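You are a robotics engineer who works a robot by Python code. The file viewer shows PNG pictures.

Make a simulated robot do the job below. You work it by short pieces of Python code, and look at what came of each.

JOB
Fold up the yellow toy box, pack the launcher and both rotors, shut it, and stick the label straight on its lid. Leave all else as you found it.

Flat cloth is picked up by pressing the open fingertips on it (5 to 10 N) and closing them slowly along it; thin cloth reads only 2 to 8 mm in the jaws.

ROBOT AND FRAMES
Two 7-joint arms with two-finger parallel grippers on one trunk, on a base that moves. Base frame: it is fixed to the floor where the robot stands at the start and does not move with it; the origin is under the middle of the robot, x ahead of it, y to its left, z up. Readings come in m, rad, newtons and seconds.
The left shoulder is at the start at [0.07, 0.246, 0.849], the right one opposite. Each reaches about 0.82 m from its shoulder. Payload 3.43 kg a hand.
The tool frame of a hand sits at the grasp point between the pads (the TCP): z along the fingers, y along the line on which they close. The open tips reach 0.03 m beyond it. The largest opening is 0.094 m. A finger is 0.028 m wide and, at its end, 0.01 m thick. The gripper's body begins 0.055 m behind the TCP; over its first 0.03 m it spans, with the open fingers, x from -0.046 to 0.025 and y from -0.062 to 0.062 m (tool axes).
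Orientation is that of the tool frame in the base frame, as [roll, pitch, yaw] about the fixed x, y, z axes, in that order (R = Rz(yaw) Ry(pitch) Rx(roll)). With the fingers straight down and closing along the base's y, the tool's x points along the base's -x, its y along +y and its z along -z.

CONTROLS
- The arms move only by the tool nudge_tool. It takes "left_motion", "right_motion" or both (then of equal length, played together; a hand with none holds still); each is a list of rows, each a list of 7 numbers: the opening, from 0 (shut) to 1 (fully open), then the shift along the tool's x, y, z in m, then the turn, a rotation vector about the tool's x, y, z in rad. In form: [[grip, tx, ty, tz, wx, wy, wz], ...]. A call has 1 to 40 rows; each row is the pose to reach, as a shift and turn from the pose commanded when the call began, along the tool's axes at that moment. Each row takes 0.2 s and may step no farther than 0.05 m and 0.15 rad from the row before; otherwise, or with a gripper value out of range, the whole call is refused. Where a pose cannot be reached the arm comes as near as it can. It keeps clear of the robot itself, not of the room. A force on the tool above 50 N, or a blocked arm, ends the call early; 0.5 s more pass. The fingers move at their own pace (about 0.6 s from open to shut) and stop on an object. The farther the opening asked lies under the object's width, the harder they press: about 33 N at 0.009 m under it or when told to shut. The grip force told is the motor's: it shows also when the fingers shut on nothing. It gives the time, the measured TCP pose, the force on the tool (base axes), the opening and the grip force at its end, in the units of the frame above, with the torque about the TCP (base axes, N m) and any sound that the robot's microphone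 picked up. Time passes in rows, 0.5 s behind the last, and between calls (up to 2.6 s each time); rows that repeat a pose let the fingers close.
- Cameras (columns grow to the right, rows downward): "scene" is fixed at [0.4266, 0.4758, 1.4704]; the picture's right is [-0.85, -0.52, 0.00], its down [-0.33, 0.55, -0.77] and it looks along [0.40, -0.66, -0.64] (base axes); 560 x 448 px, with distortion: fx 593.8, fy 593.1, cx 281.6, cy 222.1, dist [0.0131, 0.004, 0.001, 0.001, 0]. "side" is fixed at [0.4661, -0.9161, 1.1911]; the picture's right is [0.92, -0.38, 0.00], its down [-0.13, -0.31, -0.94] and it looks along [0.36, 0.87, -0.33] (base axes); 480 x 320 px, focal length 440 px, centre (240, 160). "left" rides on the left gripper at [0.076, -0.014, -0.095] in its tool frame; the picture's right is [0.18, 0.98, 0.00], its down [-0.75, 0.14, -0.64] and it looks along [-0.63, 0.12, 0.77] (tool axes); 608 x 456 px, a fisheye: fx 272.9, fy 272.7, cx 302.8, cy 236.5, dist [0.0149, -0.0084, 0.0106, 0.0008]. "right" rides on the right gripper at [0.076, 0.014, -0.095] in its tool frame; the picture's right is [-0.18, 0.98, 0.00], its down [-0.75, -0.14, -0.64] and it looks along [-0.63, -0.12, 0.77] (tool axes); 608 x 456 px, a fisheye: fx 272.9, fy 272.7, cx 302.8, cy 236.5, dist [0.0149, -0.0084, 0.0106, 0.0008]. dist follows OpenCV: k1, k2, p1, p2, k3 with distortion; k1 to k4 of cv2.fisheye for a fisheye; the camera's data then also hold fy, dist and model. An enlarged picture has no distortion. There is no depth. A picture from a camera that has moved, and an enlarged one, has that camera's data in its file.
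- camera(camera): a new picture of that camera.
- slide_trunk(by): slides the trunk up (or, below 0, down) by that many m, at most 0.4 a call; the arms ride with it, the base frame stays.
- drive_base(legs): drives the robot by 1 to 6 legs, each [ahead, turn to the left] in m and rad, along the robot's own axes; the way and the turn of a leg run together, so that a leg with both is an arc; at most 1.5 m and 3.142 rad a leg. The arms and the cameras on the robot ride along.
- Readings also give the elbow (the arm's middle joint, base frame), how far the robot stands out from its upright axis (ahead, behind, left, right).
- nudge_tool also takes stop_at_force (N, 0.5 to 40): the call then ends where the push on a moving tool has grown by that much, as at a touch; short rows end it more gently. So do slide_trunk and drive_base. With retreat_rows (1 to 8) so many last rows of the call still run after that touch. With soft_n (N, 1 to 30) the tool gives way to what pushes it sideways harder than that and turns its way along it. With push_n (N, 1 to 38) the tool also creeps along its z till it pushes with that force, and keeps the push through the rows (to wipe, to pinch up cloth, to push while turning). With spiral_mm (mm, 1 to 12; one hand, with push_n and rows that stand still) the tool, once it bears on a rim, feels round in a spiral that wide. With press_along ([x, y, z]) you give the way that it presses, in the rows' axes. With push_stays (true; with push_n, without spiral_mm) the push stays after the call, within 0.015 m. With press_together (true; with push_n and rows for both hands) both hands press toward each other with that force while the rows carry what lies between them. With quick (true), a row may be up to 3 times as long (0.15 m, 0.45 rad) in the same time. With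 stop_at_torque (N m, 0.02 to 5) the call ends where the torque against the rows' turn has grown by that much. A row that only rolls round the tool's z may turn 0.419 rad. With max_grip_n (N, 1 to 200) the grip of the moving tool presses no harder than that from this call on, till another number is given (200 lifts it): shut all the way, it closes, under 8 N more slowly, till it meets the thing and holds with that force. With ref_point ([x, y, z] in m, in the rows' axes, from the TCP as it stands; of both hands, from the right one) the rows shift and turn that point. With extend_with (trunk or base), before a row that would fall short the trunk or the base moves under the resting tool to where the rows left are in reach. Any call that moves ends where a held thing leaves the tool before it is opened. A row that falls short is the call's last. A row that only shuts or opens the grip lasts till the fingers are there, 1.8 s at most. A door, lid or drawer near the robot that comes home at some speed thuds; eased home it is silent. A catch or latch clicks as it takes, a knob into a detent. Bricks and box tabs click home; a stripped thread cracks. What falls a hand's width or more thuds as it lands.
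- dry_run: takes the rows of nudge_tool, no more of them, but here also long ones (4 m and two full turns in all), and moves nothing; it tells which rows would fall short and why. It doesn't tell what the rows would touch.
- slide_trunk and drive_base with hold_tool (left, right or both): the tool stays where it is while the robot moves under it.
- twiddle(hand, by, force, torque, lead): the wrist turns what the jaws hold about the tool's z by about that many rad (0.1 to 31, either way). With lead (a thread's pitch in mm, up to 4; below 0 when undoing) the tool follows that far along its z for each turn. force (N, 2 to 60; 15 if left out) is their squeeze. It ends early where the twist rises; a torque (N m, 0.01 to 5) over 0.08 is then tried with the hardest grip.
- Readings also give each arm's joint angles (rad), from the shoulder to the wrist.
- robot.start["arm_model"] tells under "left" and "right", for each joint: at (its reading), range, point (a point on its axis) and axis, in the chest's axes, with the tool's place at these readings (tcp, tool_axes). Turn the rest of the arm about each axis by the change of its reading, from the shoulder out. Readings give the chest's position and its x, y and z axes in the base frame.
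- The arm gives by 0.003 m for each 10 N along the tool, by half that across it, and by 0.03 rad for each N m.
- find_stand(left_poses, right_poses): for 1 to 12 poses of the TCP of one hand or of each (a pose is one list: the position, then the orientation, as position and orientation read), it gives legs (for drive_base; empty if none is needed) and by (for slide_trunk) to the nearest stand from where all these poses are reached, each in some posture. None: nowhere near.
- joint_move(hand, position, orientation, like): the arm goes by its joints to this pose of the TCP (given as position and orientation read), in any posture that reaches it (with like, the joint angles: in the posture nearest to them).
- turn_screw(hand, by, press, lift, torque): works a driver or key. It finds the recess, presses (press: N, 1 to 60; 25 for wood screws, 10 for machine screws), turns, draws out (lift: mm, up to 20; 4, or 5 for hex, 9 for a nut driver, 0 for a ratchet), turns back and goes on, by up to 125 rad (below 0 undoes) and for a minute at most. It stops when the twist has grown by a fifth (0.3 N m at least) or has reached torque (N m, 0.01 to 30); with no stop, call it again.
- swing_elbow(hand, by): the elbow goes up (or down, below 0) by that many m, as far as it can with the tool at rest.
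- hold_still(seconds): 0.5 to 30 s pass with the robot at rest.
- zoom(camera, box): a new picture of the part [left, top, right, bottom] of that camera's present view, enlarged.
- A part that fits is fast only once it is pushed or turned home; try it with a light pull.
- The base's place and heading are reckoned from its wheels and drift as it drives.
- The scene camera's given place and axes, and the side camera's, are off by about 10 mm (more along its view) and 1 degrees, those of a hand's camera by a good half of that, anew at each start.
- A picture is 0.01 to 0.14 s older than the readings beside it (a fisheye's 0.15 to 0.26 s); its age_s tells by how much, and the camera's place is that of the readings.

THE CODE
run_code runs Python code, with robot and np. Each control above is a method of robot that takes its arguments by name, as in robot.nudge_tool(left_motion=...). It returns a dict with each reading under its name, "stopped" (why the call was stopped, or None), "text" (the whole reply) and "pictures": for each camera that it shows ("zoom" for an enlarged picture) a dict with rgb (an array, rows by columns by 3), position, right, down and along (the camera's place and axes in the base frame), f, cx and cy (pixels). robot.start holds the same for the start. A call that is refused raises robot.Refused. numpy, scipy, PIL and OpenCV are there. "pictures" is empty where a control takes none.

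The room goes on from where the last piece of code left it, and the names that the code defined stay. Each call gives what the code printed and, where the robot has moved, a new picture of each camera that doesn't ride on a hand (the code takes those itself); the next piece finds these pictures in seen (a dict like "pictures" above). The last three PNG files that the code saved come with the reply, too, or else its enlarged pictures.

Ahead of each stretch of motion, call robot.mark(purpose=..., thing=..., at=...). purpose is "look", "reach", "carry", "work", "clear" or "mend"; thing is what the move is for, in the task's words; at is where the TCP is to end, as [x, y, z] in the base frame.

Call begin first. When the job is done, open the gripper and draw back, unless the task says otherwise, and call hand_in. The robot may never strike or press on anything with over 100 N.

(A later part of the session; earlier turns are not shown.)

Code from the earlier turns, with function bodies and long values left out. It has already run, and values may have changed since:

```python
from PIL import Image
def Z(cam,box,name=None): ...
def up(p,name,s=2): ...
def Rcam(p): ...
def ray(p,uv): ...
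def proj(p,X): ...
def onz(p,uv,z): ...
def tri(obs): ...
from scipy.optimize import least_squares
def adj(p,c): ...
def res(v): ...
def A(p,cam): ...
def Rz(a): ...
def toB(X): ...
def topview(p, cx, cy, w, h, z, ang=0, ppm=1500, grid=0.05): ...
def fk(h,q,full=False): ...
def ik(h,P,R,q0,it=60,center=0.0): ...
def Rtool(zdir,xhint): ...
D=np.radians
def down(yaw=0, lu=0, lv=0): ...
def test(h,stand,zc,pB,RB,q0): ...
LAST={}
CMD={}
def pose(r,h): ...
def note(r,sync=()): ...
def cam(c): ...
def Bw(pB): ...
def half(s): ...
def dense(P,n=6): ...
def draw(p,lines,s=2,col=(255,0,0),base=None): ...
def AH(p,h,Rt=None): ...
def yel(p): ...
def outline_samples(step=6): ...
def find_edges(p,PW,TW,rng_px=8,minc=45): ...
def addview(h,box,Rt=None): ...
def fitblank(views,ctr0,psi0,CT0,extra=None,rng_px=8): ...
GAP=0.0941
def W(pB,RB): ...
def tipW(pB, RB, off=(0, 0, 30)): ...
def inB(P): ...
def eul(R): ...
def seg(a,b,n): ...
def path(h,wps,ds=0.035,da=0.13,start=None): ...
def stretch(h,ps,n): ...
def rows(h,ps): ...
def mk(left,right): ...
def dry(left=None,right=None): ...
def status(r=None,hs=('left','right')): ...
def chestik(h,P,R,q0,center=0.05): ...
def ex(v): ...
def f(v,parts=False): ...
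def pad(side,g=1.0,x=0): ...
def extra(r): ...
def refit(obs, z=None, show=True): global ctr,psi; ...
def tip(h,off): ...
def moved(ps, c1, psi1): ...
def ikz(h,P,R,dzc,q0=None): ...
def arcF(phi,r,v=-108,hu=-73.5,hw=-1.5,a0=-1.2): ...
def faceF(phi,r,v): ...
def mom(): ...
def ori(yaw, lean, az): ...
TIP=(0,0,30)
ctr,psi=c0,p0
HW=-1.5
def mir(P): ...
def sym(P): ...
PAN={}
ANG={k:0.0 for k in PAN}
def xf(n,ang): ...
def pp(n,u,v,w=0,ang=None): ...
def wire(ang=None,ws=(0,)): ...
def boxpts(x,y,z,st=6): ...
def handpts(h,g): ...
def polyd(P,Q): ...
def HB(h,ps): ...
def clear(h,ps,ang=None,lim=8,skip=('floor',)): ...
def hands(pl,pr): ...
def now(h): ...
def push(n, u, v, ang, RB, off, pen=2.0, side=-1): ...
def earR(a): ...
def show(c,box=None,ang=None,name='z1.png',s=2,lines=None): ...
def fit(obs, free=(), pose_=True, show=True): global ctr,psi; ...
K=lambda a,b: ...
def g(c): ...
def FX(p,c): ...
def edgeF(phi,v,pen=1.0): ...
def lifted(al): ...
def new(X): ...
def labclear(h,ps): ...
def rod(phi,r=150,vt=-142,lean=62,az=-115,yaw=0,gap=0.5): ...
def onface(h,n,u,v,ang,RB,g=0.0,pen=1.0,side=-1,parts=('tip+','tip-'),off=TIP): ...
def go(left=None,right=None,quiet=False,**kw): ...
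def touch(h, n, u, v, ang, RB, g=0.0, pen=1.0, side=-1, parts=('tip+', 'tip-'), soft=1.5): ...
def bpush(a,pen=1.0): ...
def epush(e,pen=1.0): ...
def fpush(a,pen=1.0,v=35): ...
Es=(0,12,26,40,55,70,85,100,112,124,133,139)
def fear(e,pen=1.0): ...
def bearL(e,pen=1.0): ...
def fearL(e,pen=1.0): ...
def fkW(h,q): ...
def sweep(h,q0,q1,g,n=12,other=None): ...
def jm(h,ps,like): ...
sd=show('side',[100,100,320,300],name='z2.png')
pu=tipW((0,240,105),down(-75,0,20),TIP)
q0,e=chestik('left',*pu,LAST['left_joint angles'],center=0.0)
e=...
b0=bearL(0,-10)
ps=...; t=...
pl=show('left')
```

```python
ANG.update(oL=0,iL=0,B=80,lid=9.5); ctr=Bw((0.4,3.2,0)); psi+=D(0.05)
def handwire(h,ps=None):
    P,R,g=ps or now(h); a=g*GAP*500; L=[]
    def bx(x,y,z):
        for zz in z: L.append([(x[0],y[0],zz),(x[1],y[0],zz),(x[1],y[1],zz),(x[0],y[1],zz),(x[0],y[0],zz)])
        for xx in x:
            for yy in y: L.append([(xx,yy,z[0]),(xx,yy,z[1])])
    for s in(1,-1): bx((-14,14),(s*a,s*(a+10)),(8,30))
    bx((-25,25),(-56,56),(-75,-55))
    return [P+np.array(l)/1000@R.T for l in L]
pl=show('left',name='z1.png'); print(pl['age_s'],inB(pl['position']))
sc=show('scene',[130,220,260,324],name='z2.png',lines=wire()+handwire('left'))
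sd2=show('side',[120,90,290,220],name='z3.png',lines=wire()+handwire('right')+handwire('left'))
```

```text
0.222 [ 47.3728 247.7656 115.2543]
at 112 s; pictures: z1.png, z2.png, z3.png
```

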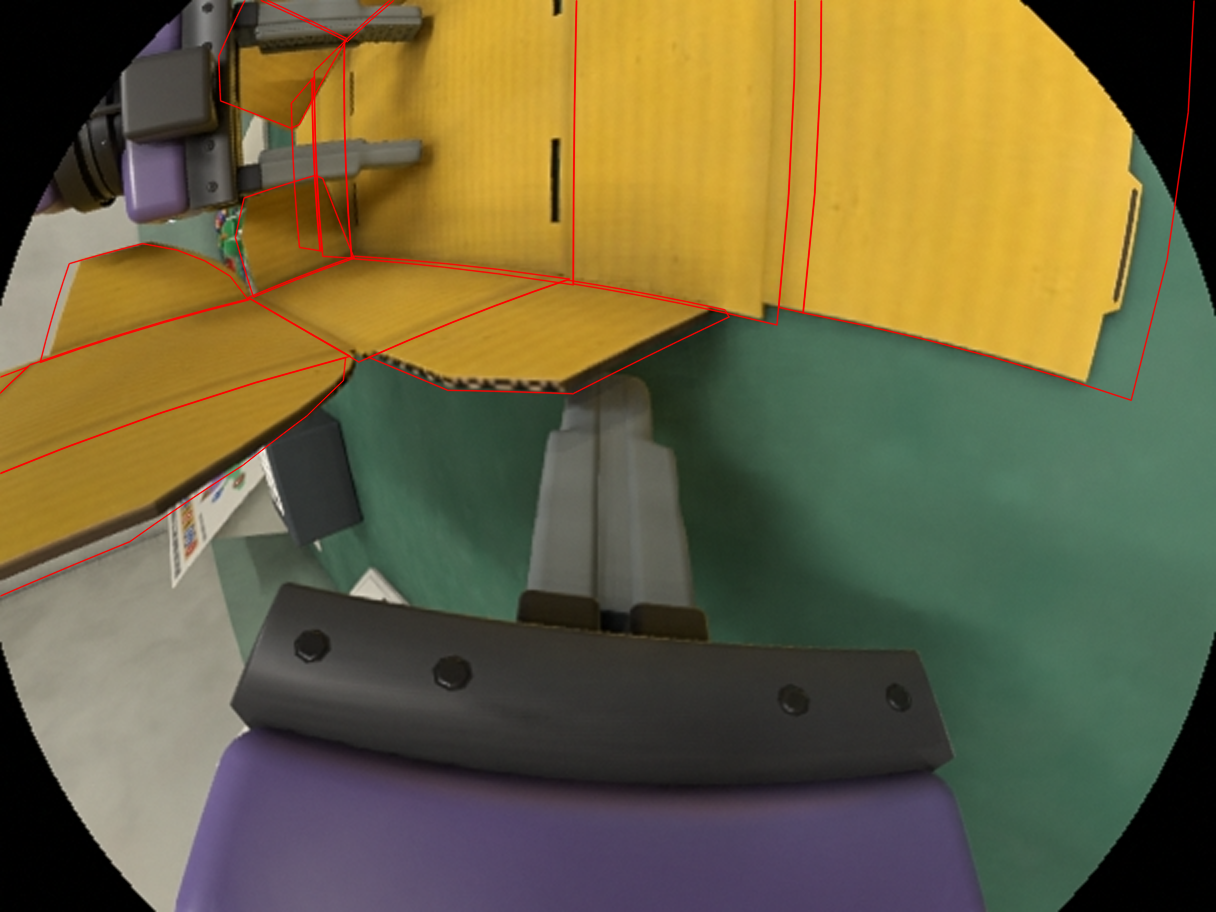

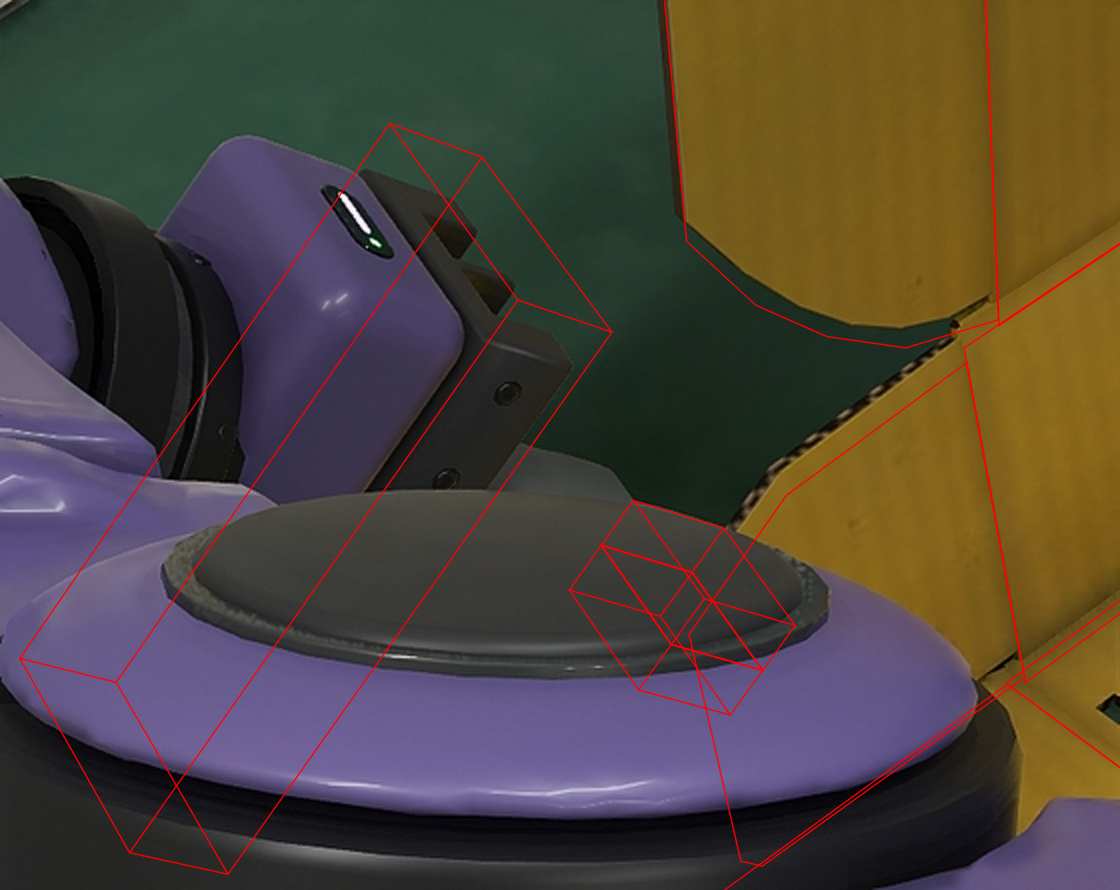

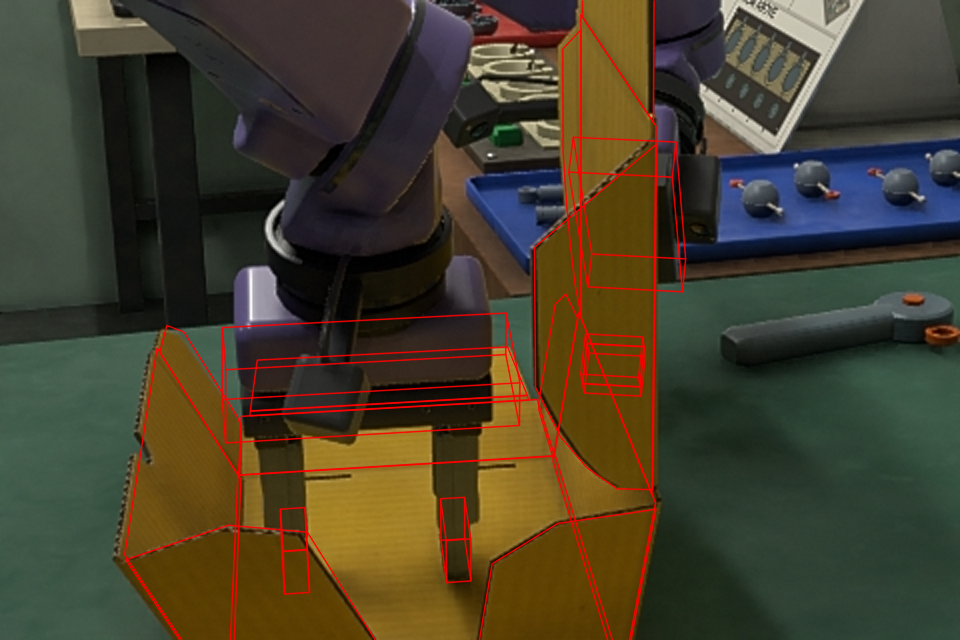

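```python
obs=[('iL',K(65.3,263.2),(1087,381)),('oL',K(72.2,185),(761,319)),('bL',K(68,185.5),(765,303)),('floor',K(37.4,103.3),(555,180)),('floor',K(37.4,-103.3),(354,205)),('floor',K(-37.4,-103.3),(351,94)),('eBL',K(127.7,173),(565,382)),('eBL',K(141,149),(453,380)),('wL',K(206.3,164),(152,508)),('eFR',K(-78.3,-173.2),(295,127)),('wR',K(206.3,-164),(145,241)),('wR',K(255,-164),(79,260)),('iL',K(25.5,266.3),(1142,188)),('iL',K(49.5,266.3),(1119,308))]
def g(c): return np.concatenate([(proj(adj(pl,c),Bw(pp(n,*b)))[0]-np.array(uv)/2) for n,b,uv in obs])
s=least_squares(g,np.zeros(6),x_scale=0.01); R=pose(LAST,'left')[1]
print('box',(s.x[:3]@Rz(psi)*1000).round(1),'tool',(s.x[:3]@R*1000).round(1),(s.x[3:]@R).round(3),s.fun.round(1))
print({a:b for a,b in pl.items() if a!='rgb'}); P,R=pose(LAST,'left'); raw=cam('left'); print((raw['position']-P)@R, Rcam(raw).T@R)
```

```text
box [0.1 8.  6.2] tool [ 2.1  0.6 -9.9] [-0.005  0.007 -0.01 ] [ 0.1  1.5 -0.7  0.3 -0.9  0.4 -0.6  0.4 -0.8  0.4 -0.5 -0.2 -0.1 -1.5 -1.5 -1.4  2.6 -0.8 -0.5  1.7  1.4  0.2 -1.6  0.1  1.1 -1.2  1.4  1.3]
{'position': array([0.7852, 0.0935, 0.9181]), 'right': array([ 0.1428,  0.6741, -0.7247]), 'down': array([0.9399, 0.1372, 0.3128]), 'along': array([ 0.3103, -0.7258, -0.614 ]), 'f': 272.9, 'cx': 302.8, 'cy': 236.5, 'fy': 272.7, 'dist': array([ 0.0149, -0.0084,  0.0106,  0.0008]), 'model': 'fisheye', 'age_s': 0.222}
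[ 0.0769 -0.0139 -0.094 ] [[ 0.1817  0.9834  0.0014]
 [-0.7525  0.14   -0.6436]
 [-0.633   0.1159  0.7654]]
at 112 s; pictures: none, as the robot has not moved
```

```python
def bl(e):
    ANG['B']=np.interp(e,[0,50],[80,86]); return bearL(e)
robot.mark(purpose="work",thing="fold in the left back ear",at=bl(137)[0].tolist())
ps=[bl(e) for e in(0,12,26,40,55,70,85,100,112)]
print([clear('left',p,{'eBL':e},lim=3) for e,p in zip((0,12,26,40,55,70,85,100,112),ps)][4:],hands(bl(137),now('right')))
go(ps)
P,R=pose(LAST,'left'); er=P-CMD['left'][0]
```

```text
[{'tip-:eBL': 0.0, 'body:wL': 0.5}, {'tip-:eBL': 0.0}, {'tip-:eBL': 0.0}, {'tip-:eBL': 0.0}, {'tip-:eBL': 0.0}] 62.7
 l tcp [ 18.4 118.3  41.8] err [ 0.2 -2.2  0.3] 0.003 F [ 0.6  1.5 -0.4] T [ 0.02 -0.01  0.04] gap 0.0001 23.1 q [ 1.9  0.9  0.7  1.9 -0.7 -0.3  0.2]
 r tcp [-12.5  -5.6  32.9] err [1.5 2.  7.4] 0.007 F [-5.7 -4.2 22.8] T [-0.28  0.13 -0.02] gap 0.0559 0.1 q [ 1.7  0.3  1.   1.7 -1.1 -1.  -0.1]
at 114 s; pictures: scene, side
```

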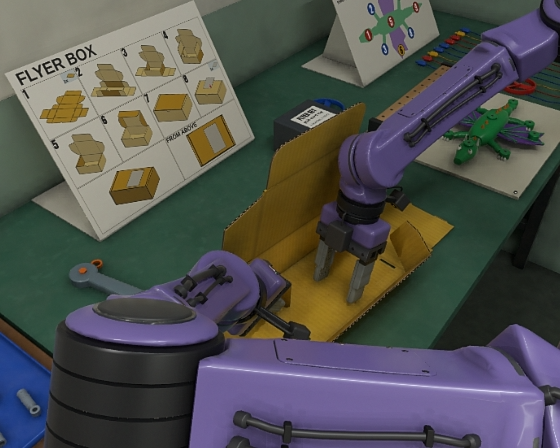

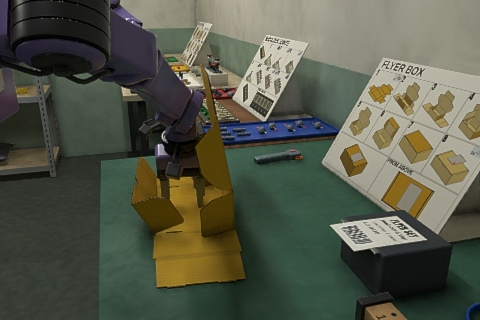

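```python
ANG['B']=88
def bl2(e,lean,az,pen=1.0): return touch('left','eBL',73.3+27,108.7+44,{'eBL':e},ori(-6,lean,az),pen=pen)
ps=[bl2(122,38,110),bl2(131,34,112),bl2(137,32,114)]
back=[bl2(120,32,112,0),bl2(100,30,108,0),bl2(80,28,104,-2)]
print([clear('left',p,{'eBL':e},lim=3) for e,p in zip((122,131,137,120,100,80),ps+back)],[ikz('left',p[0],p[1],0)[0][4:] for p in ps+back])
t=dry(ps+back)
if 'every row' in t: go(ps)
ANG['eBL']=137
pl=show('left')
```

```text
[{'tip-:eBL': 0.0}, {'tip-:eBL': 0.0}, {'tip-:eBL': 0.0}, {'tip-:eBL': 0.0}, {'tip-:eBL': 0.0}, {'tip-:eBL': 2.0, 'block:wL': 0.7}] [array([-0.71, -0.26,  0.37]), array([-0.73, -0.24,  0.48]), array([-0.75, -0.22,  0.54]), array([-0.74, -0.26,  0.51]), array([-0.7 , -0.38,  0.5 ]), array([-0.62, -0.53,  0.47])]
DRY 6 every row is in reach
 l tcp [25.7 99.4 44.3] err [ 0.9 -0.4 -0.6] 0.002 F [0.6 1.2 1. ] T [-0.01  0.02  0.  ] gap 0.0001 23.4 q [ 2.1  0.5  0.5  1.9 -0.7 -0.2  0.5]
 r tcp [-12.5  -5.6  32.9] err [1.5 2.  7.4] 0.007 F [-5.2 -4.  22.7] T [-0.24  0.17 -0.07] gap 0.0559 0.1 q [ 1.7  0.3  1.   1.7 -1.1 -1.  -0.1]
at 115 s; pictures: scene, side, z1.png
```

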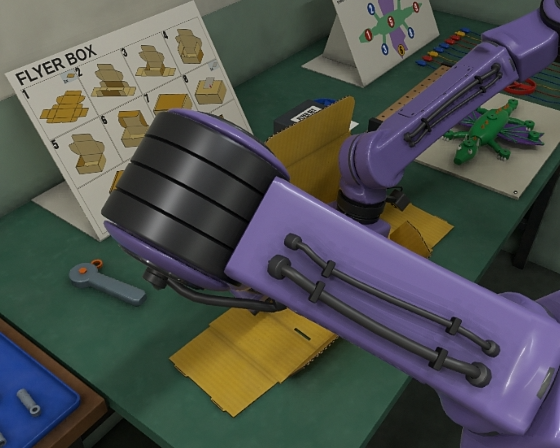

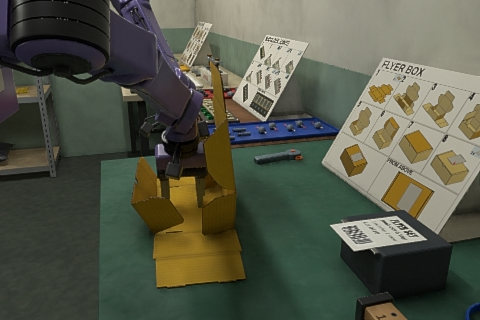

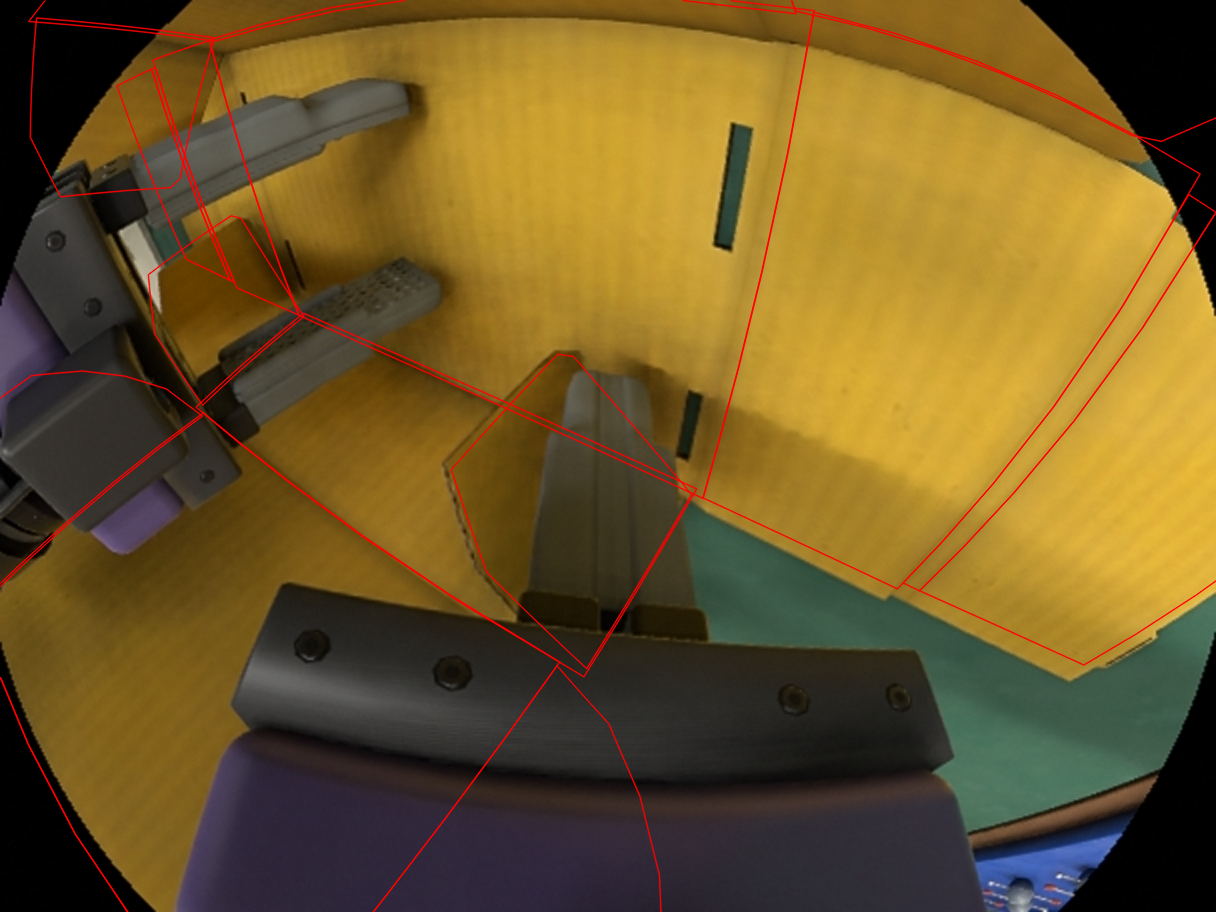

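```python
refit_obs=[(pl,'floor',K(-37.4,103.3),(733,187)),(pl,'floor',K(37.4,103.3),(689,425)),(pl,'floor',K(37.4,-103.3),(295,264)),(pl,'oL',K(72.2,185),(887,598)),(pl,'iL',K(65.3,263.2),(1072,680))]
sd=show('side',[100,100,320,300],name='z2.png')
ANG.update(B=80,eBL=73,F=63.6)
def fl(e,F,a=44,pen=1.0,h=26):
    return touch('left','eFL',-73.3-h,108.7+a,{'eFL':e,'F':F},ori(np.interp(e,[0,135],[-20,-30]),np.interp(e,[0,60,135],[24 if F<70 else 19,26,26]),np.interp(e,[0,60,135],[150,128,85])),pen=pen)
w=[(*tipW((14,175,30),ori(-8,26,105),TIP),0.0),(*tipW((-50,203,36),ori(-14,22,125),TIP),0.0),(*tipW((-108,188,36),ori(-19,20,145),TIP),0.0),(*tipW((-120,150,32),ori(-20,22,152),TIP),0.0),fl(0,63.6,2,-7,36)]
app=back+path('left',w,ds=0.04,start=back[-1])
for p in app[3:]: print(inB(p[0]+p[1]@TIP/1000).round(0),clear('left',p,lim=7),ikz('left',p[0],p[1],0)[0][3:])
ps=[fl(0,66,2,1,36),fl(0,74,2,1,36),fl(0,82,4,1,36),fl(0,80,24,0,30)]+[fl(e,78) for e in(4,16,28,42,56,70,85,100,112,124,133,138)]
print(hands(ps[-1],now('right')))
t=dry(app+ps)
```

```text
[ 26. 152.  27.] {} [ 1.87 -0.65 -0.54  0.45]
[ 14. 175.  30.] {} [ 1.92 -0.68 -0.56  0.43]
[-18. 189.  33.] {} [ 2.1  -0.78 -0.37  0.43]
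[-50. 203.  36.] {} [ 2.26 -0.87 -0.15  0.41]
[-79. 196.  36.] {} [ 2.39 -0.87  0.1   0.41]
[-108.  188.   36.] {'tip-:eFL': 1.6} [ 2.51 -0.74  0.3   0.3 ]
[-114.  169.   34.] {'tip+:eFL': 2.1, 'tip-:eFL': 4.3, 'fin-:eFL': 6.6} [ 2.51 -0.57  0.37  0.21]
[-120.  150.   32.] {'fin+:eFL': 5.4} [ 2.51 -0.38  0.42  0.09]
[-116.  130.   27.] {'tip+:eFL': 5.8, 'fin+:eFL': 0.9, 'fin-:eFL': 5.3} [ 2.51 -0.28  0.44  0.04]
[-112.  109.   21.] {'fin+:F': 4.5, 'fin-:F': 4.5, 'tip+:eFL': 5.0, 'fin+:eFL': 0.0, 'fin-:eFL': 4.0} [ 2.49 -0.19  0.46 -0.01]
42.7
DRY 29 left hand would fall short: row 10, 11, 12 (row 10: joint 4 at its end (1 is at the shoulder); short by 0.019 m and 0.035 rad; another posture of the arm reaches the last pose; with extend_with the robot looks for a place from which the rows are in reach)
at 115 s; pictures: scene, side, z2.png
```

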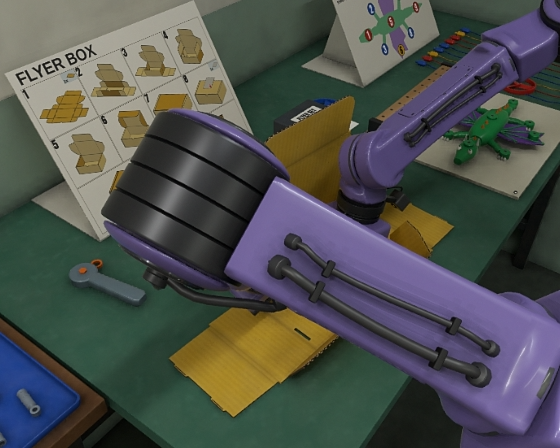

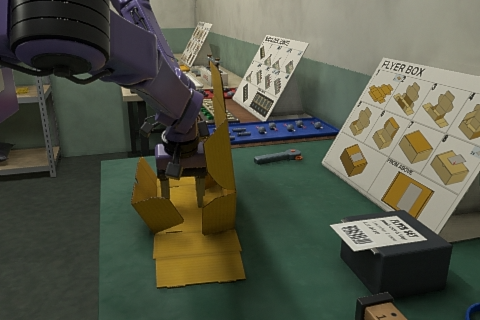

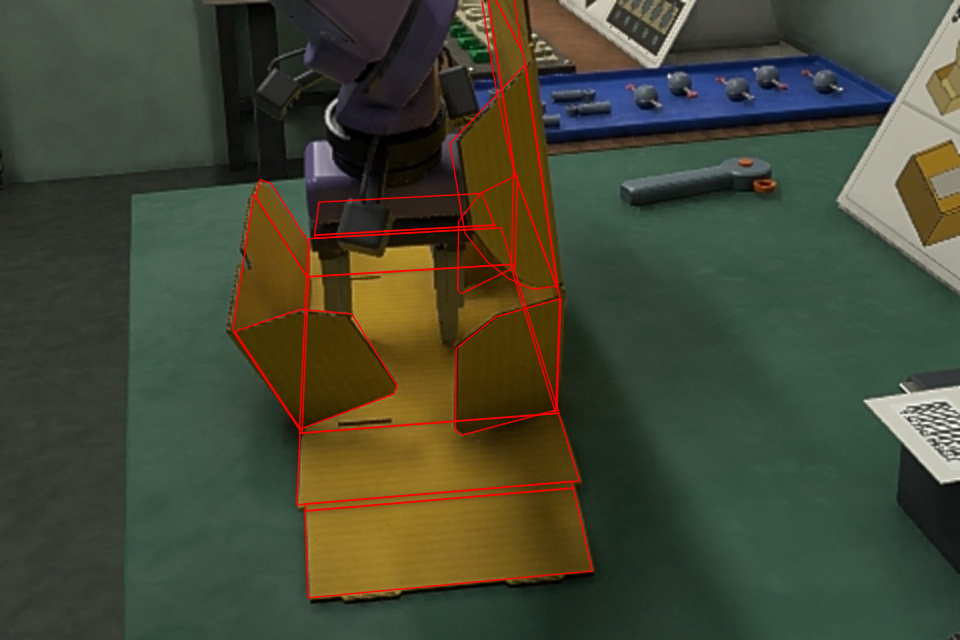

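```python
def fl(e,F,a=44,pen=1.0,h=30):
    return touch('left','eFL',-73.3-h,108.7+a,{'eFL':e,'F':F},ori(np.interp(e,[0,135],[-20,-30]),np.interp(e,[0,25,70,135],[9,14,18,20]),np.interp(e,[0,25,70,135],[165,135,100,70])),pen=pen,parts=('tip+','tip-'))
RV=ori(-18,6,150)
def flank(F,v,pen):   # fingers' near side against the wall's top edge, tips 16 mm lower
    e=pp('F',-146.8,v,-3,{'F':F}); X=(np.vstack([handpts('left',0)[k] for k in('tip+','tip-')])-TIP)@RV.T; X=X[(X[:,2]>12)&(X[:,2]<20)]
    return (*tipW(e+[-X[:,0].max()+pen,0,-16],RV,TIP),0.0)
w=[(*tipW((14,175,32),ori(-8,22,95),TIP),0.0),(*tipW((-55,203,50),ori(-14,12,100),TIP),0.0),(*tipW((-122,182,56),RV,TIP),0.0),(*tipW((-135,130,50),RV,TIP),0.0),flank(63.6,104,-6)]
app=back+path('left',w,ds=0.04,start=back[-1])
for p in app[3:]: print(inB(p[0]+p[1]@TIP/1000).round(0),clear('left',p,lim=7),ikz('left',p[0],p[1],0)[0][3:])
Ef=(8,18,30,43,56,70,85,100,112,124,133,138)
ps=[flank(67,104,1),flank(75,104,1),flank(83,106,1)]+[(*tipW((-104,130,42),ori(-19,8,160),TIP),0.0),fl(0,80,44,-1)]+[fl(e,82) for e in Ef]
for p in ps[2:]: print(inB(p[0]+p[1]@TIP/1000).round(0),ikz('left',p[0],p[1],0)[0][3:])
print([clear('left',p,{'F':82,'eFL':e},lim=3) for e,p in zip(Ef,ps[5:])],hands(ps[-1],now('right')))
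nxt=[(*tipW((-20,150,40),ori(-20,15,90),TIP),0.0),(*tipW((0,268,-3),down(0,0,3),pad(1)),1.0),(*tipW((0,115,140),down(0,0,20),pad(1)),1.0)]
t=dry(app+ps+nxt)
```

```text
[ 26. 152.  28.] {} [ 1.84 -0.62 -0.62  0.48]
[ 14. 175.  32.] {} [ 1.86 -0.6  -0.7   0.49]
[-21. 189.  41.] {} [ 2.02 -0.67 -0.64  0.53]
[-55. 203.  50.] {} [ 2.16 -0.72 -0.58  0.55]
[-89. 193.  53.] {} [ 2.31 -0.75 -0.42  0.61]
[-122.  182.   56.] {} [ 2.44 -0.78 -0.28  0.71]
[-129.  156.   53.] {} [ 2.44 -0.76 -0.25  0.79]
[-135.  130.   50.] {} [ 2.43 -0.73 -0.24  0.86]
[-129.  104.   48.] {'tip+:F': 6.5} [ 2.37 -0.72 -0.27  0.93]
[-98. 106.  55.] [ 2.28 -0.72 -0.4   0.91]
[-104.  130.   42.] [ 2.34 -0.76 -0.21  0.83]
[-97. 151.  25.] [ 2.34 -0.77 -0.08  0.73]
[-88. 153.  26.] [ 2.33 -0.78 -0.06  0.67]
[-78. 154.  27.] [ 2.31 -0.8  -0.04  0.6 ]
[-68. 156.  28.] [ 2.28 -0.84 -0.1   0.55]
[-59. 153.  28.] [ 2.23 -0.85 -0.2   0.51]
[-51. 147.  29.] [ 2.17 -0.83 -0.32  0.47]
[-45. 138.  29.] [ 2.11 -0.8  -0.46  0.44]
[-41. 127.  30.] [ 2.06 -0.76 -0.54  0.43]
[-39. 115.  30.] [ 2.01 -0.73 -0.62  0.43]
[-36. 104.  31.] [ 1.96 -0.68 -0.68  0.42]
[-31.  91.  31.] [ 1.91 -0.64 -0.74  0.42]
[-31.  83.  30.] [ 1.88 -0.61 -0.78  0.42]
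[-33.  80.  30.] [ 1.87 -0.6  -0.78  0.42]
[{'tip+:eFL': 0.0, 'fin+:eFL': 0.0, 'tip-:eFL': 1.1, 'fin-:eFL': 0.0}, {'tip+:eFL': 0.0, 'fin+:eFL': 0.0, 'tip-:eFL': 0.0, 'fin-:eFL': 0.0}, {'tip+:eFL': 0.4, 'fin+:eFL': 0.0, 'tip-:eFL': 0.0, 'fin-:eFL': 0.0}, {'tip+:eFL': 2.4, 'tip-:eFL': 0.0, 'fin-:eFL': 0.0}, {'tip-:eFL': 0.0, 'fin-:eFL': 0.0}, {'tip-:eFL': 0.0, 'fin-:eFL': 0.0}, {'tip-:eFL': 0.0, 'fin-:eFL': 0.2}, {'tip-:eFL': 0.0, 'fin-:eFL': 1.3}, {'tip-:eFL': 0.0, 'fin-:eFL': 2.3}, {'tip-:eFL': 0.0, 'fin-:eFL': 2.7}, {'tip-:eFL': 0.0, 'fin-:eFL': 2.7}, {'tip-:eFL': 0.0, 'fin-:eFL': 2.5}] 29.7
DRY 32 every row is in reach
at 115 s; pictures: scene, side
```

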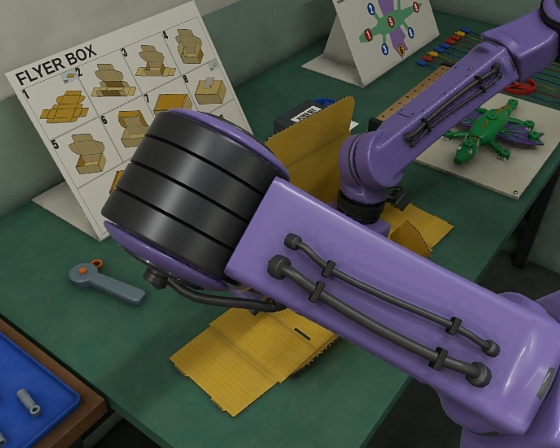

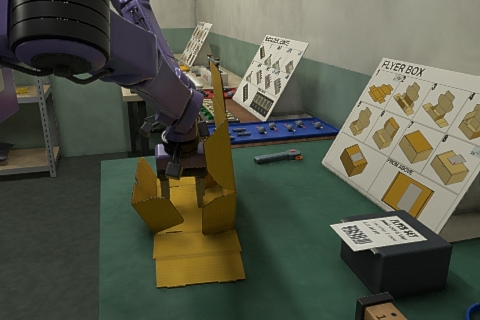

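```python
ps=[flank(67,104,1),flank(75,104,1),flank(84,106,1),(*tipW((-116,120,52),RV,TIP),0.0),(*tipW((-121,142,36),ori(-19,8,160),TIP),0.0),(*tipW((-114,152,26),ori(-20,9,165),TIP),0.0),fl(0,76,44,-1,27)]+[fl(e,np.interp(e,[0,40],[77,82]),h=27) for e in Ef]
robot.mark(purpose="reach",thing="left front ear",at=app[-1][0].tolist())
t=dry(app+ps+nxt)
if 'every row' in t:
    go(app)
    robot.mark(purpose="work",thing="raise the front wall and fold in its left ear",at=ps[-1][0].tolist())
    go(ps)
ANG.update(F=78,eFL=137)
sd=show('side',[100,100,320,300],name='z2.png'); pl=show('left')
```

```text
DRY 34 every row is in reach
 l tcp [-131.1  101.2   78.3] err [ 0.3 -4.4  0.8] 0.003 F [0.1 0.2 0.8] T [ 0.01 -0.02  0.01] gap 0.0001 23.0 q [ 2.6  0.   0.5  2.4 -0.9 -0.3  1.1]
 r tcp [-12.5  -5.6  32.9] err [1.5 2.  7.4] 0.007 F [-4.1 -4.1 22.4] T [-0.3   0.19 -0.05] gap 0.0559 0.0 q [ 1.7  0.3  1.   1.7 -1.1 -1.  -0.1]
 l tcp [-27.7  88.4  54.3] err [ 1.3 -0.9 -0.9] 0.003 F [-0.5  1.7  0.8] T [ 0.05  0.04 -0.02] gap 0.0001 23.5 q [ 2.1  0.5  0.7  1.9 -0.6 -0.8  0.4]
 r tcp [-12.3  -5.5  32.9] err [1.7 2.2 7.4] 0.007 F [-3.2 -2.8 22.3] T [-0.26  0.19 -0.01] gap 0.0559 0.1 q [ 1.7  0.3  1.   1.7 -1.1 -1.  -0.1]
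at 122 s; pictures: scene, side, z2.png, z1.png
```

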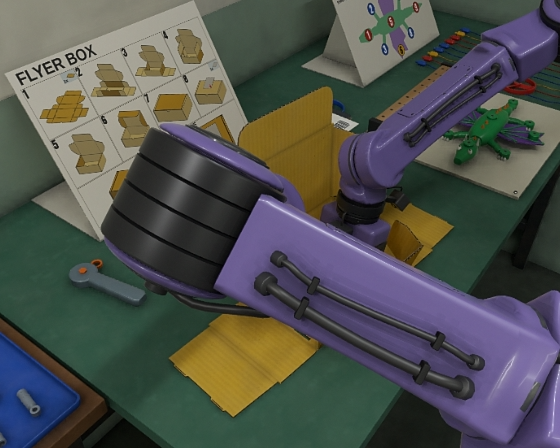

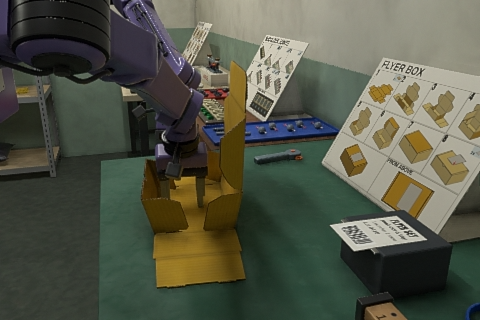

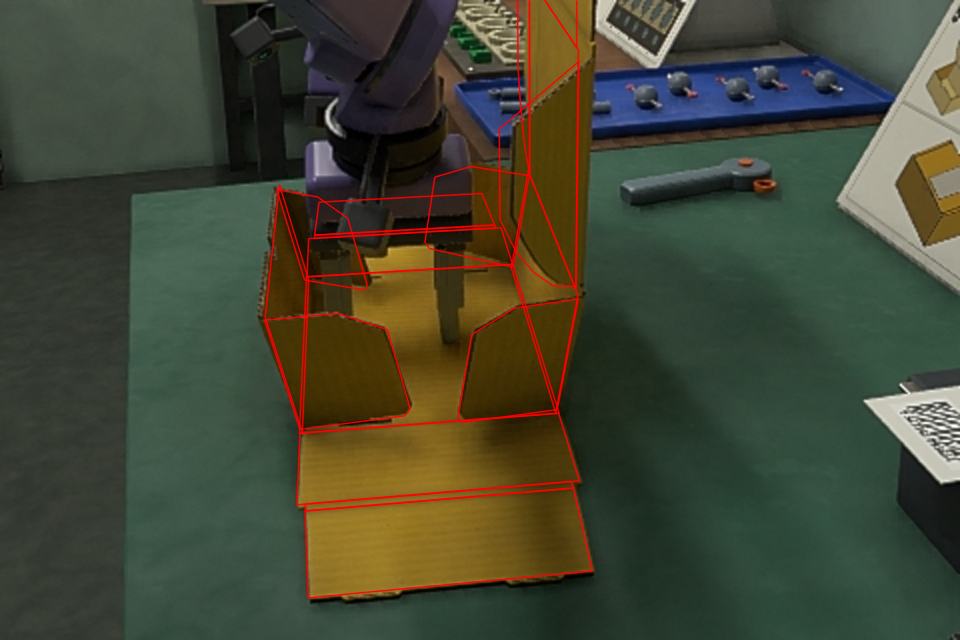

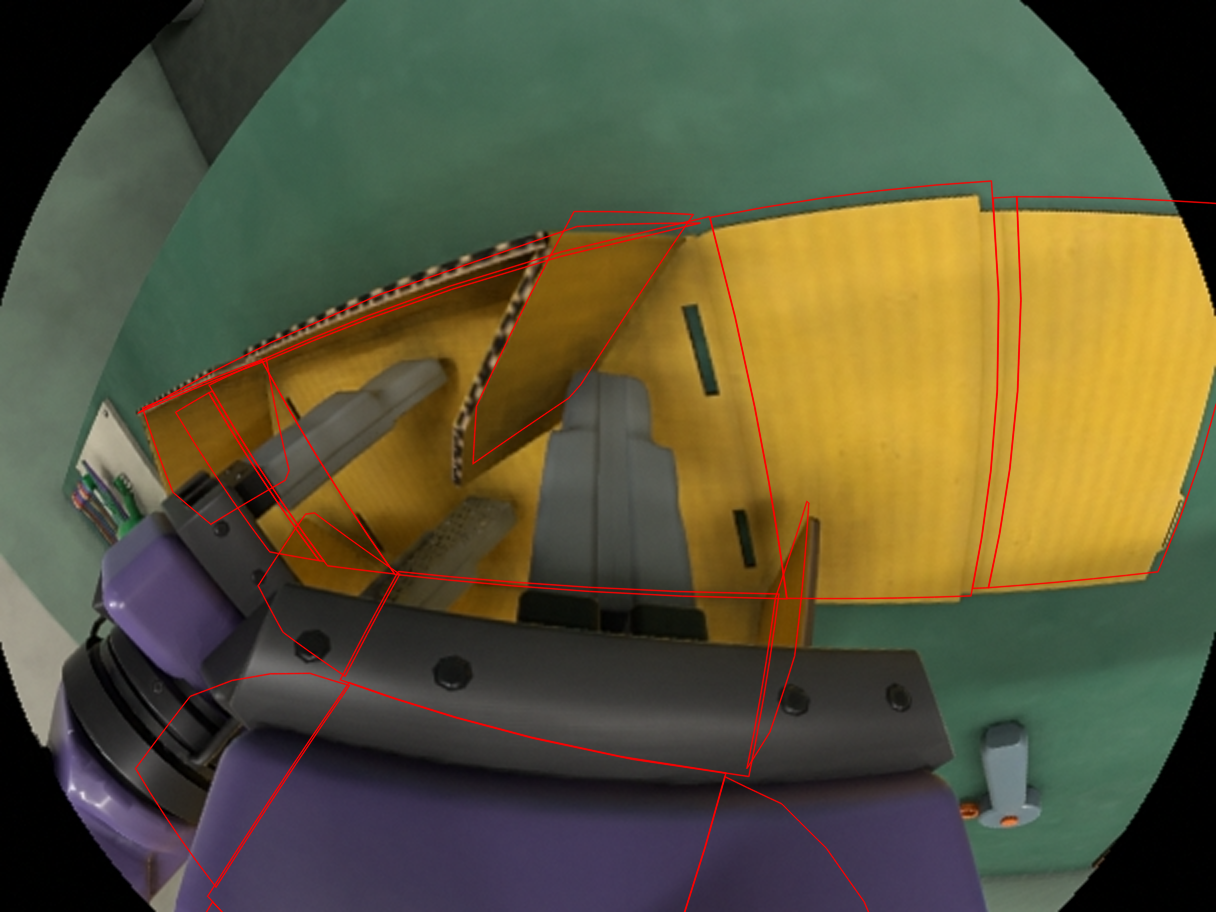

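```python
import inspect
p=cam('scene'); Image.fromarray(p['rgb']).resize((1120,896),Image.LANCZOS).save('s0.png')
pa=FX(p,'scene'); c=proj(pa,Bw([0,0,0]))[0]; print(c)
p1=show('scene',[int(c[0]-150),int(c[1]-120),int(c[0]+150),int(c[1]+120)],name='z1.png')
p=cam('side'); pa=FX(p,'side'); c=proj(pa,Bw([0,0,0]))[0]; print(c)
p2=show('side',[int(c[0]-120),int(c[1]-100),int(c[0]+120),int(c[1]+60)],name='z2.png')
status()
print(PAN, HW, GAP)
```

```text
[331.2172 286.2144]
[191.195  205.6285]
 l tcp [-27.7  88.4  54.3] err [ 1.3 -0.9 -0.9] 0.003 F [-0.5  1.7  0.8] T [ 0.05  0.04 -0.02] gap 0.0001 23.5 q [ 2.1  0.5  0.7  1.9 -0.6 -0.8  0.4]
 r tcp [-12.3  -5.5  32.9] err [1.7 2.2 7.4] 0.007 F [-3.2 -2.8 22.3] T [-0.26  0.19 -0.01] gap 0.0559 0.1 q [ 1.7  0.3  1.   1.7 -1.1 -1.  -0.1]
{'floor': (None, None, None, [(-73.3, 112), (73.3, 112), (73.3, -112), (-73.3, -112)]), 'F': ('floor', (-73.3, 0), (0, 1, 0), [(-146.8, 108.7), (-73.3, 108.7), (-73.3, -108.7), (-146.8, -108.7)]), 'B': ('floor', (73.3, 0), (0, -1, 0), [(73.3, 108.7), (147.6, 108.7), (147.6, -108.7), (73.3, -108.7)]), 'lid': ('B', (147.6, 0), (0, -1, 0), [(147.6, 100.5), (286.4, 100.5), (286.4, -100.5), (147.6, -100.5)]), 'tuck': ('lid', (286.4, 0), (0, -1, 0), [(286.4, 95), (343, 93), (353, 86), (357, 76), (357, -76), (353, -86), (343, -93), (286.4, -95)]), 'eFL': ('F', (0, 108.7), (1, 0, 0), [(-74.5, 108.7), (-75, 171), (-79, 175), (-129, 175), (-142.4, 150.5), (-144.5, 108.7)]), 'eBL': ('B', (0, 108.7), (1, 0, 0), [(74.5, 108.7), (75, 171), (79, 175), (129, 175), (142.4, 150.5), (144.5, 108.7)]), 'wL': ('lid', (0, 100.5), (1, 0, 0), [(149, 100.5), (156.5, 121.7), (170.3, 138.7), (186.6, 153), (208.4, 165.7), (257.6, 165.7), (279.8, 100.5)]), 'oL': ('floor', (0, 112), (1, 0, 0), [(-73, 112), (-73, 186), (73, 186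), (73, 112)]), 'bL': ('oL', (0, 186), (1, 0, 0), [(-68.7, 186), (-68.7, 192.5), (68.7, 192.5), (68.7, 186)]), 'iL': ('bL', (0, 192.5), (1, 0, 0), [(-68.7, 192.5), (-66, 265.9), (66, 265.9), (68.7, 192.5)]), 'eFR': ('F', (0, -108.7), (-1, 0, 0), [(-74.5, -108.7), (-75, -171), (-79, -175), (-129, -175), (-142.4, -150.5), (-144.5, -108.7)]), 'eBR': ('B', (0, -108.7), (-1, 0, 0), [(74.5, -108.7), (75, -171), (79, -175), (129, -175), (142.4, -150.5), (144.5, -108.7)]), 'wR': ('lid', (0, -100.5), (-1, 0, 0), [(149, -100.5), (156.5, -121.7), (170.3, -138.7), (186.6, -153), (208.4, -165.7), (257.6, -165.7), (279.8, -100.5)]), 'oR': ('floor', (0, -112), (-1, 0, 0), [(-73, -112), (-73, -186), (73, -186), (73, -112)]), 'bR': ('oR', (0, -186), (-1, 0, 0), [(-68.7, -186), (-68.7, -192.5), (68.7, -192.5), (68.7, -186)]), 'iR': ('bR', (0, -192.5), (-1, 0, 0), [(-68.7, -192.5), (-66, -265.9), (66, -265.9), (68.7, -192.5)])} -1.5 0.0941
at 122 s; pictures: s0.png, z1.png, z2.png
```

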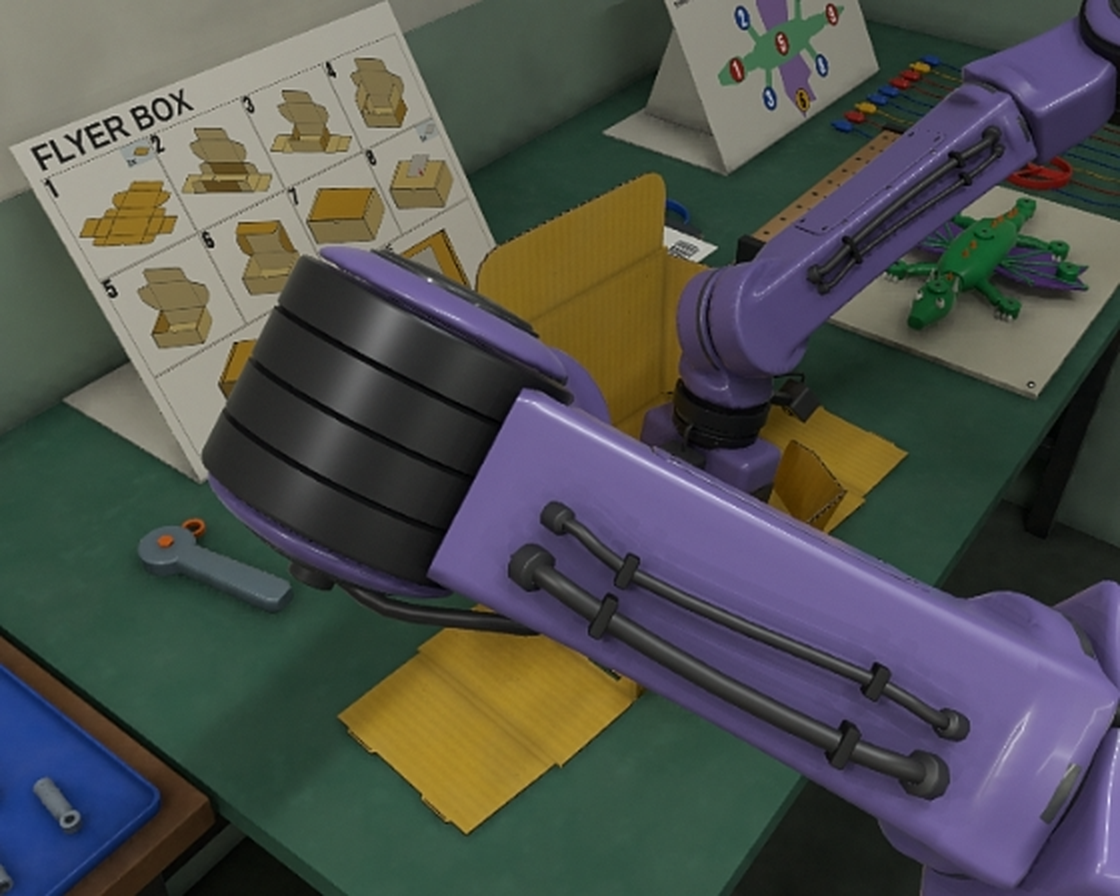

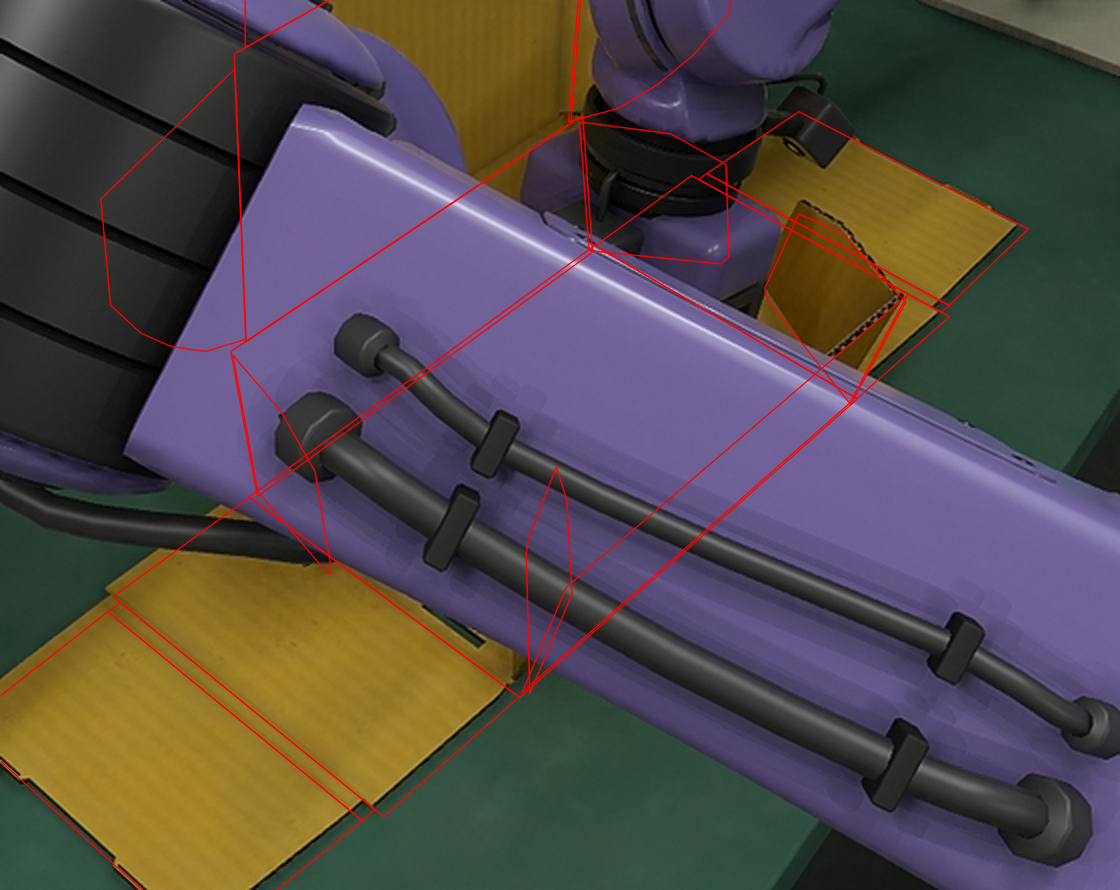

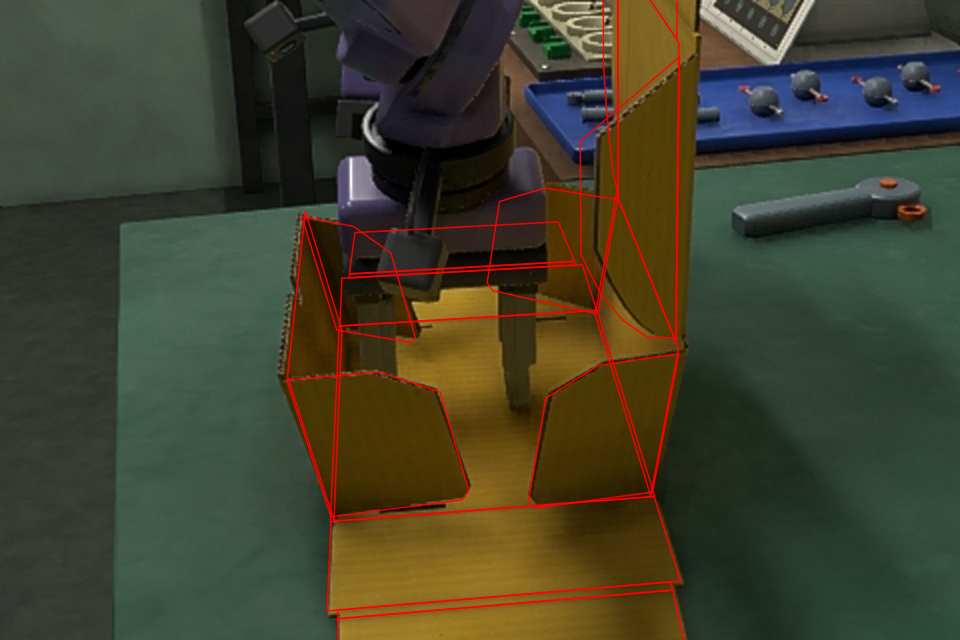

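```python
cF=pp('eFR',-142.4,-150.5,-1.5); cB=pp('eBR',142.4,-150.5,-1.5); print(cF,cB)
for F in (90,):
    print(pp('eFR',-142.4,-150.5,-1.5,{'F':F}),pp('eBR',142.4,-150.5,-1.5,{'B':F}))
RA=down(90,0,-12)
wr=[(*tipW((-10,-8,20),down(90,0,-14)),0.6),(*tipW((-8,-45,75),RA),0.75),(*tipW((-4,-90,90),RA),0.9),(*tipW((-2,-124,88),RA),1.0,0.015)]
pr=path('right',wr,ds=0.025)
pl=[fl(e,78,pen=0.5,h=28) for e in np.linspace(132,96,len(pr))]
for a,b in zip(pl,pr): print(inB(b[0]).round(0),round(b[2],2),clear('right',b,lim=6),hands(a,b))
dry(pl,pr)
print(jm.__name__, chestik('right',pr[-1][0],pr[-1][1],LAST['right_joint angles']))
```

```text
[ -48.3837 -120.2918   74.4399] [  47.6059 -125.5014   73.1965]
[ -33.1394 -120.2918   67.6   ] [  35.0253 -125.5014   67.6   ]
[-12. -11.  37.] 0.6 {} 39.4
[-10. -15.  49.] 0.6 {} 44.4
[ -9. -27.  68.] 0.65 {} 61.1
[ -9. -39.  86.] 0.7 {} 79.9
[ -8. -51. 104.] 0.75 {} 99.4
[ -6. -74. 112.] 0.82 {} 127.9
[ -4. -96. 119.] 0.9 {'fin-:wR': 4.0, 'body:wR': 0.0} 155.9
[  -3. -108.  119.] 0.93 {'fin-:wR': 0.0, 'body:wR': 0.0} 170.3
[  -3. -119.  118.] 0.97 {'tip-:wR': 0.0, 'fin-:wR': 0.0, 'body:wR': 0.0} 184.5
[  -2. -130.  117.] 1.0 {'tip-:wR': 0.0, 'fin-:wR': 0.0, 'body:wR': 0.0} 198.6
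DRY 10 every row is in reach
jm (array([ 1.9483,  0.7173,  1.026 ,  1.8712, -0.9055, -1.2286, -0.266 ]), np.float64(1.6351737524721868e-16))
at 122 s; pictures: scene, side
```

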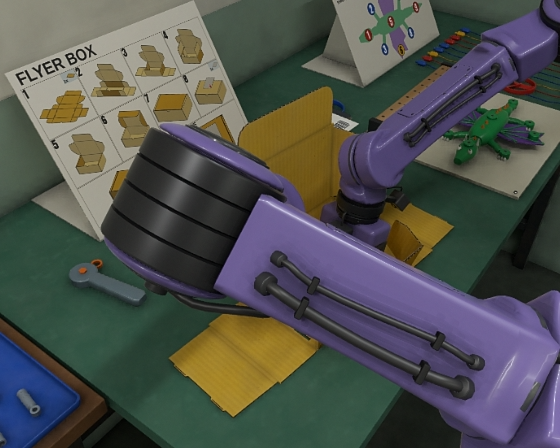

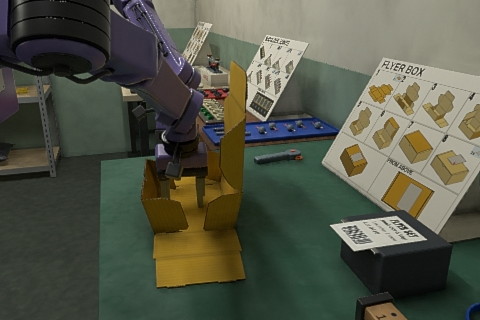

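```python
def lowest(h,ps,parts=('tip+','tip-')):
    H=HB(h,ps); X=np.vstack([H[k] for k in parts]); return X[X[:,2].argmin()]
def setw(h,ps,w):
    lo=lowest(h,ps); return (ps[0]+[0,0,(w-lo[2])/1000],)+tuple(ps[1:])
def fl2(e,F,h,lean,a=42,pen=0.5): return touch('left','eFL',-73.3-h,108.7+a,{'eFL':e,'F':F},ori(-28,lean,np.interp(e,[95,135],[85,70])),pen=pen)
pl=[fl2(125,78,26,18),fl2(112,78,20,15),fl2(101,78,13,13),setw('left',fl2(95,78,8,12),3),setw('left',fl2(95,78,8,12),-2.5)]
for a in pl: print(inB(a[0]).round(1),lowest('left',a).round(1),hands(a,now('right')))
pr=path('right',[(*tipW((-10,-8,20),down(90,0,-14)),0.6),(*tipW((-12,-45,75),RA),0.72),(*tipW((-12,-88,90),RA),0.85),(*tipW((-8,-110,89),RA),0.95,0.012),(*tipW((-2,-123,87),RA),1.0,0.008)],ds=0.025)
PL=pl+[pl[-1]]*(len(pr)); PR=[(*CMD['right'],0.6)]*len(pl)+pr
dry(PL,PR)
robot.mark(purpose='work',thing='yellow toy box: hold the ears and stand the long walls upright',at=pr[-1][0].tolist())
r=go(PL,PR)
ANG['eFL']=95
p2=show('side',[71,105,311,265],name='z2.png'); p3=show('right',name='z1.png')
```

```text
[-31.2 100.6  57.4] [-41.7 106.5  25. ] 37.9
[-36.9 113.1  52.6] [-46.2 120.4  20.1] 46.2
[-39.1 122.8  46.3] [-47.6 131.1  13.8] 53.3
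[-39.1 127.2  35.4] [-47.3 136.    3. ] 57.6
[-39.1 127.2  29.9] [-47.3 136.   -2.5] 58.3
DRY 16 every row is in reach
 l tcp [-37.5 124.2  32.7] err [ 1.6 -3.   2.8] 0.004 F [-1.6  0.1  6.6] T [0.06 0.13 0.02] gap 0.0001 22.9 q [ 2.2  0.5  0.5  2.  -0.9 -0.6  0.6]
 r tcp [  -1.8 -128.9  113.9] err [ 0.2  0.4 -2.4] 0.004 F [-0.4  0.2 -0.1] T [ 0.04 -0.    0.01] gap 0.094 0.0 q [ 2.   0.7  1.   1.9 -0.9 -1.2 -0.3]
at 126 s; pictures: scene, side, z2.png, z1.png
```

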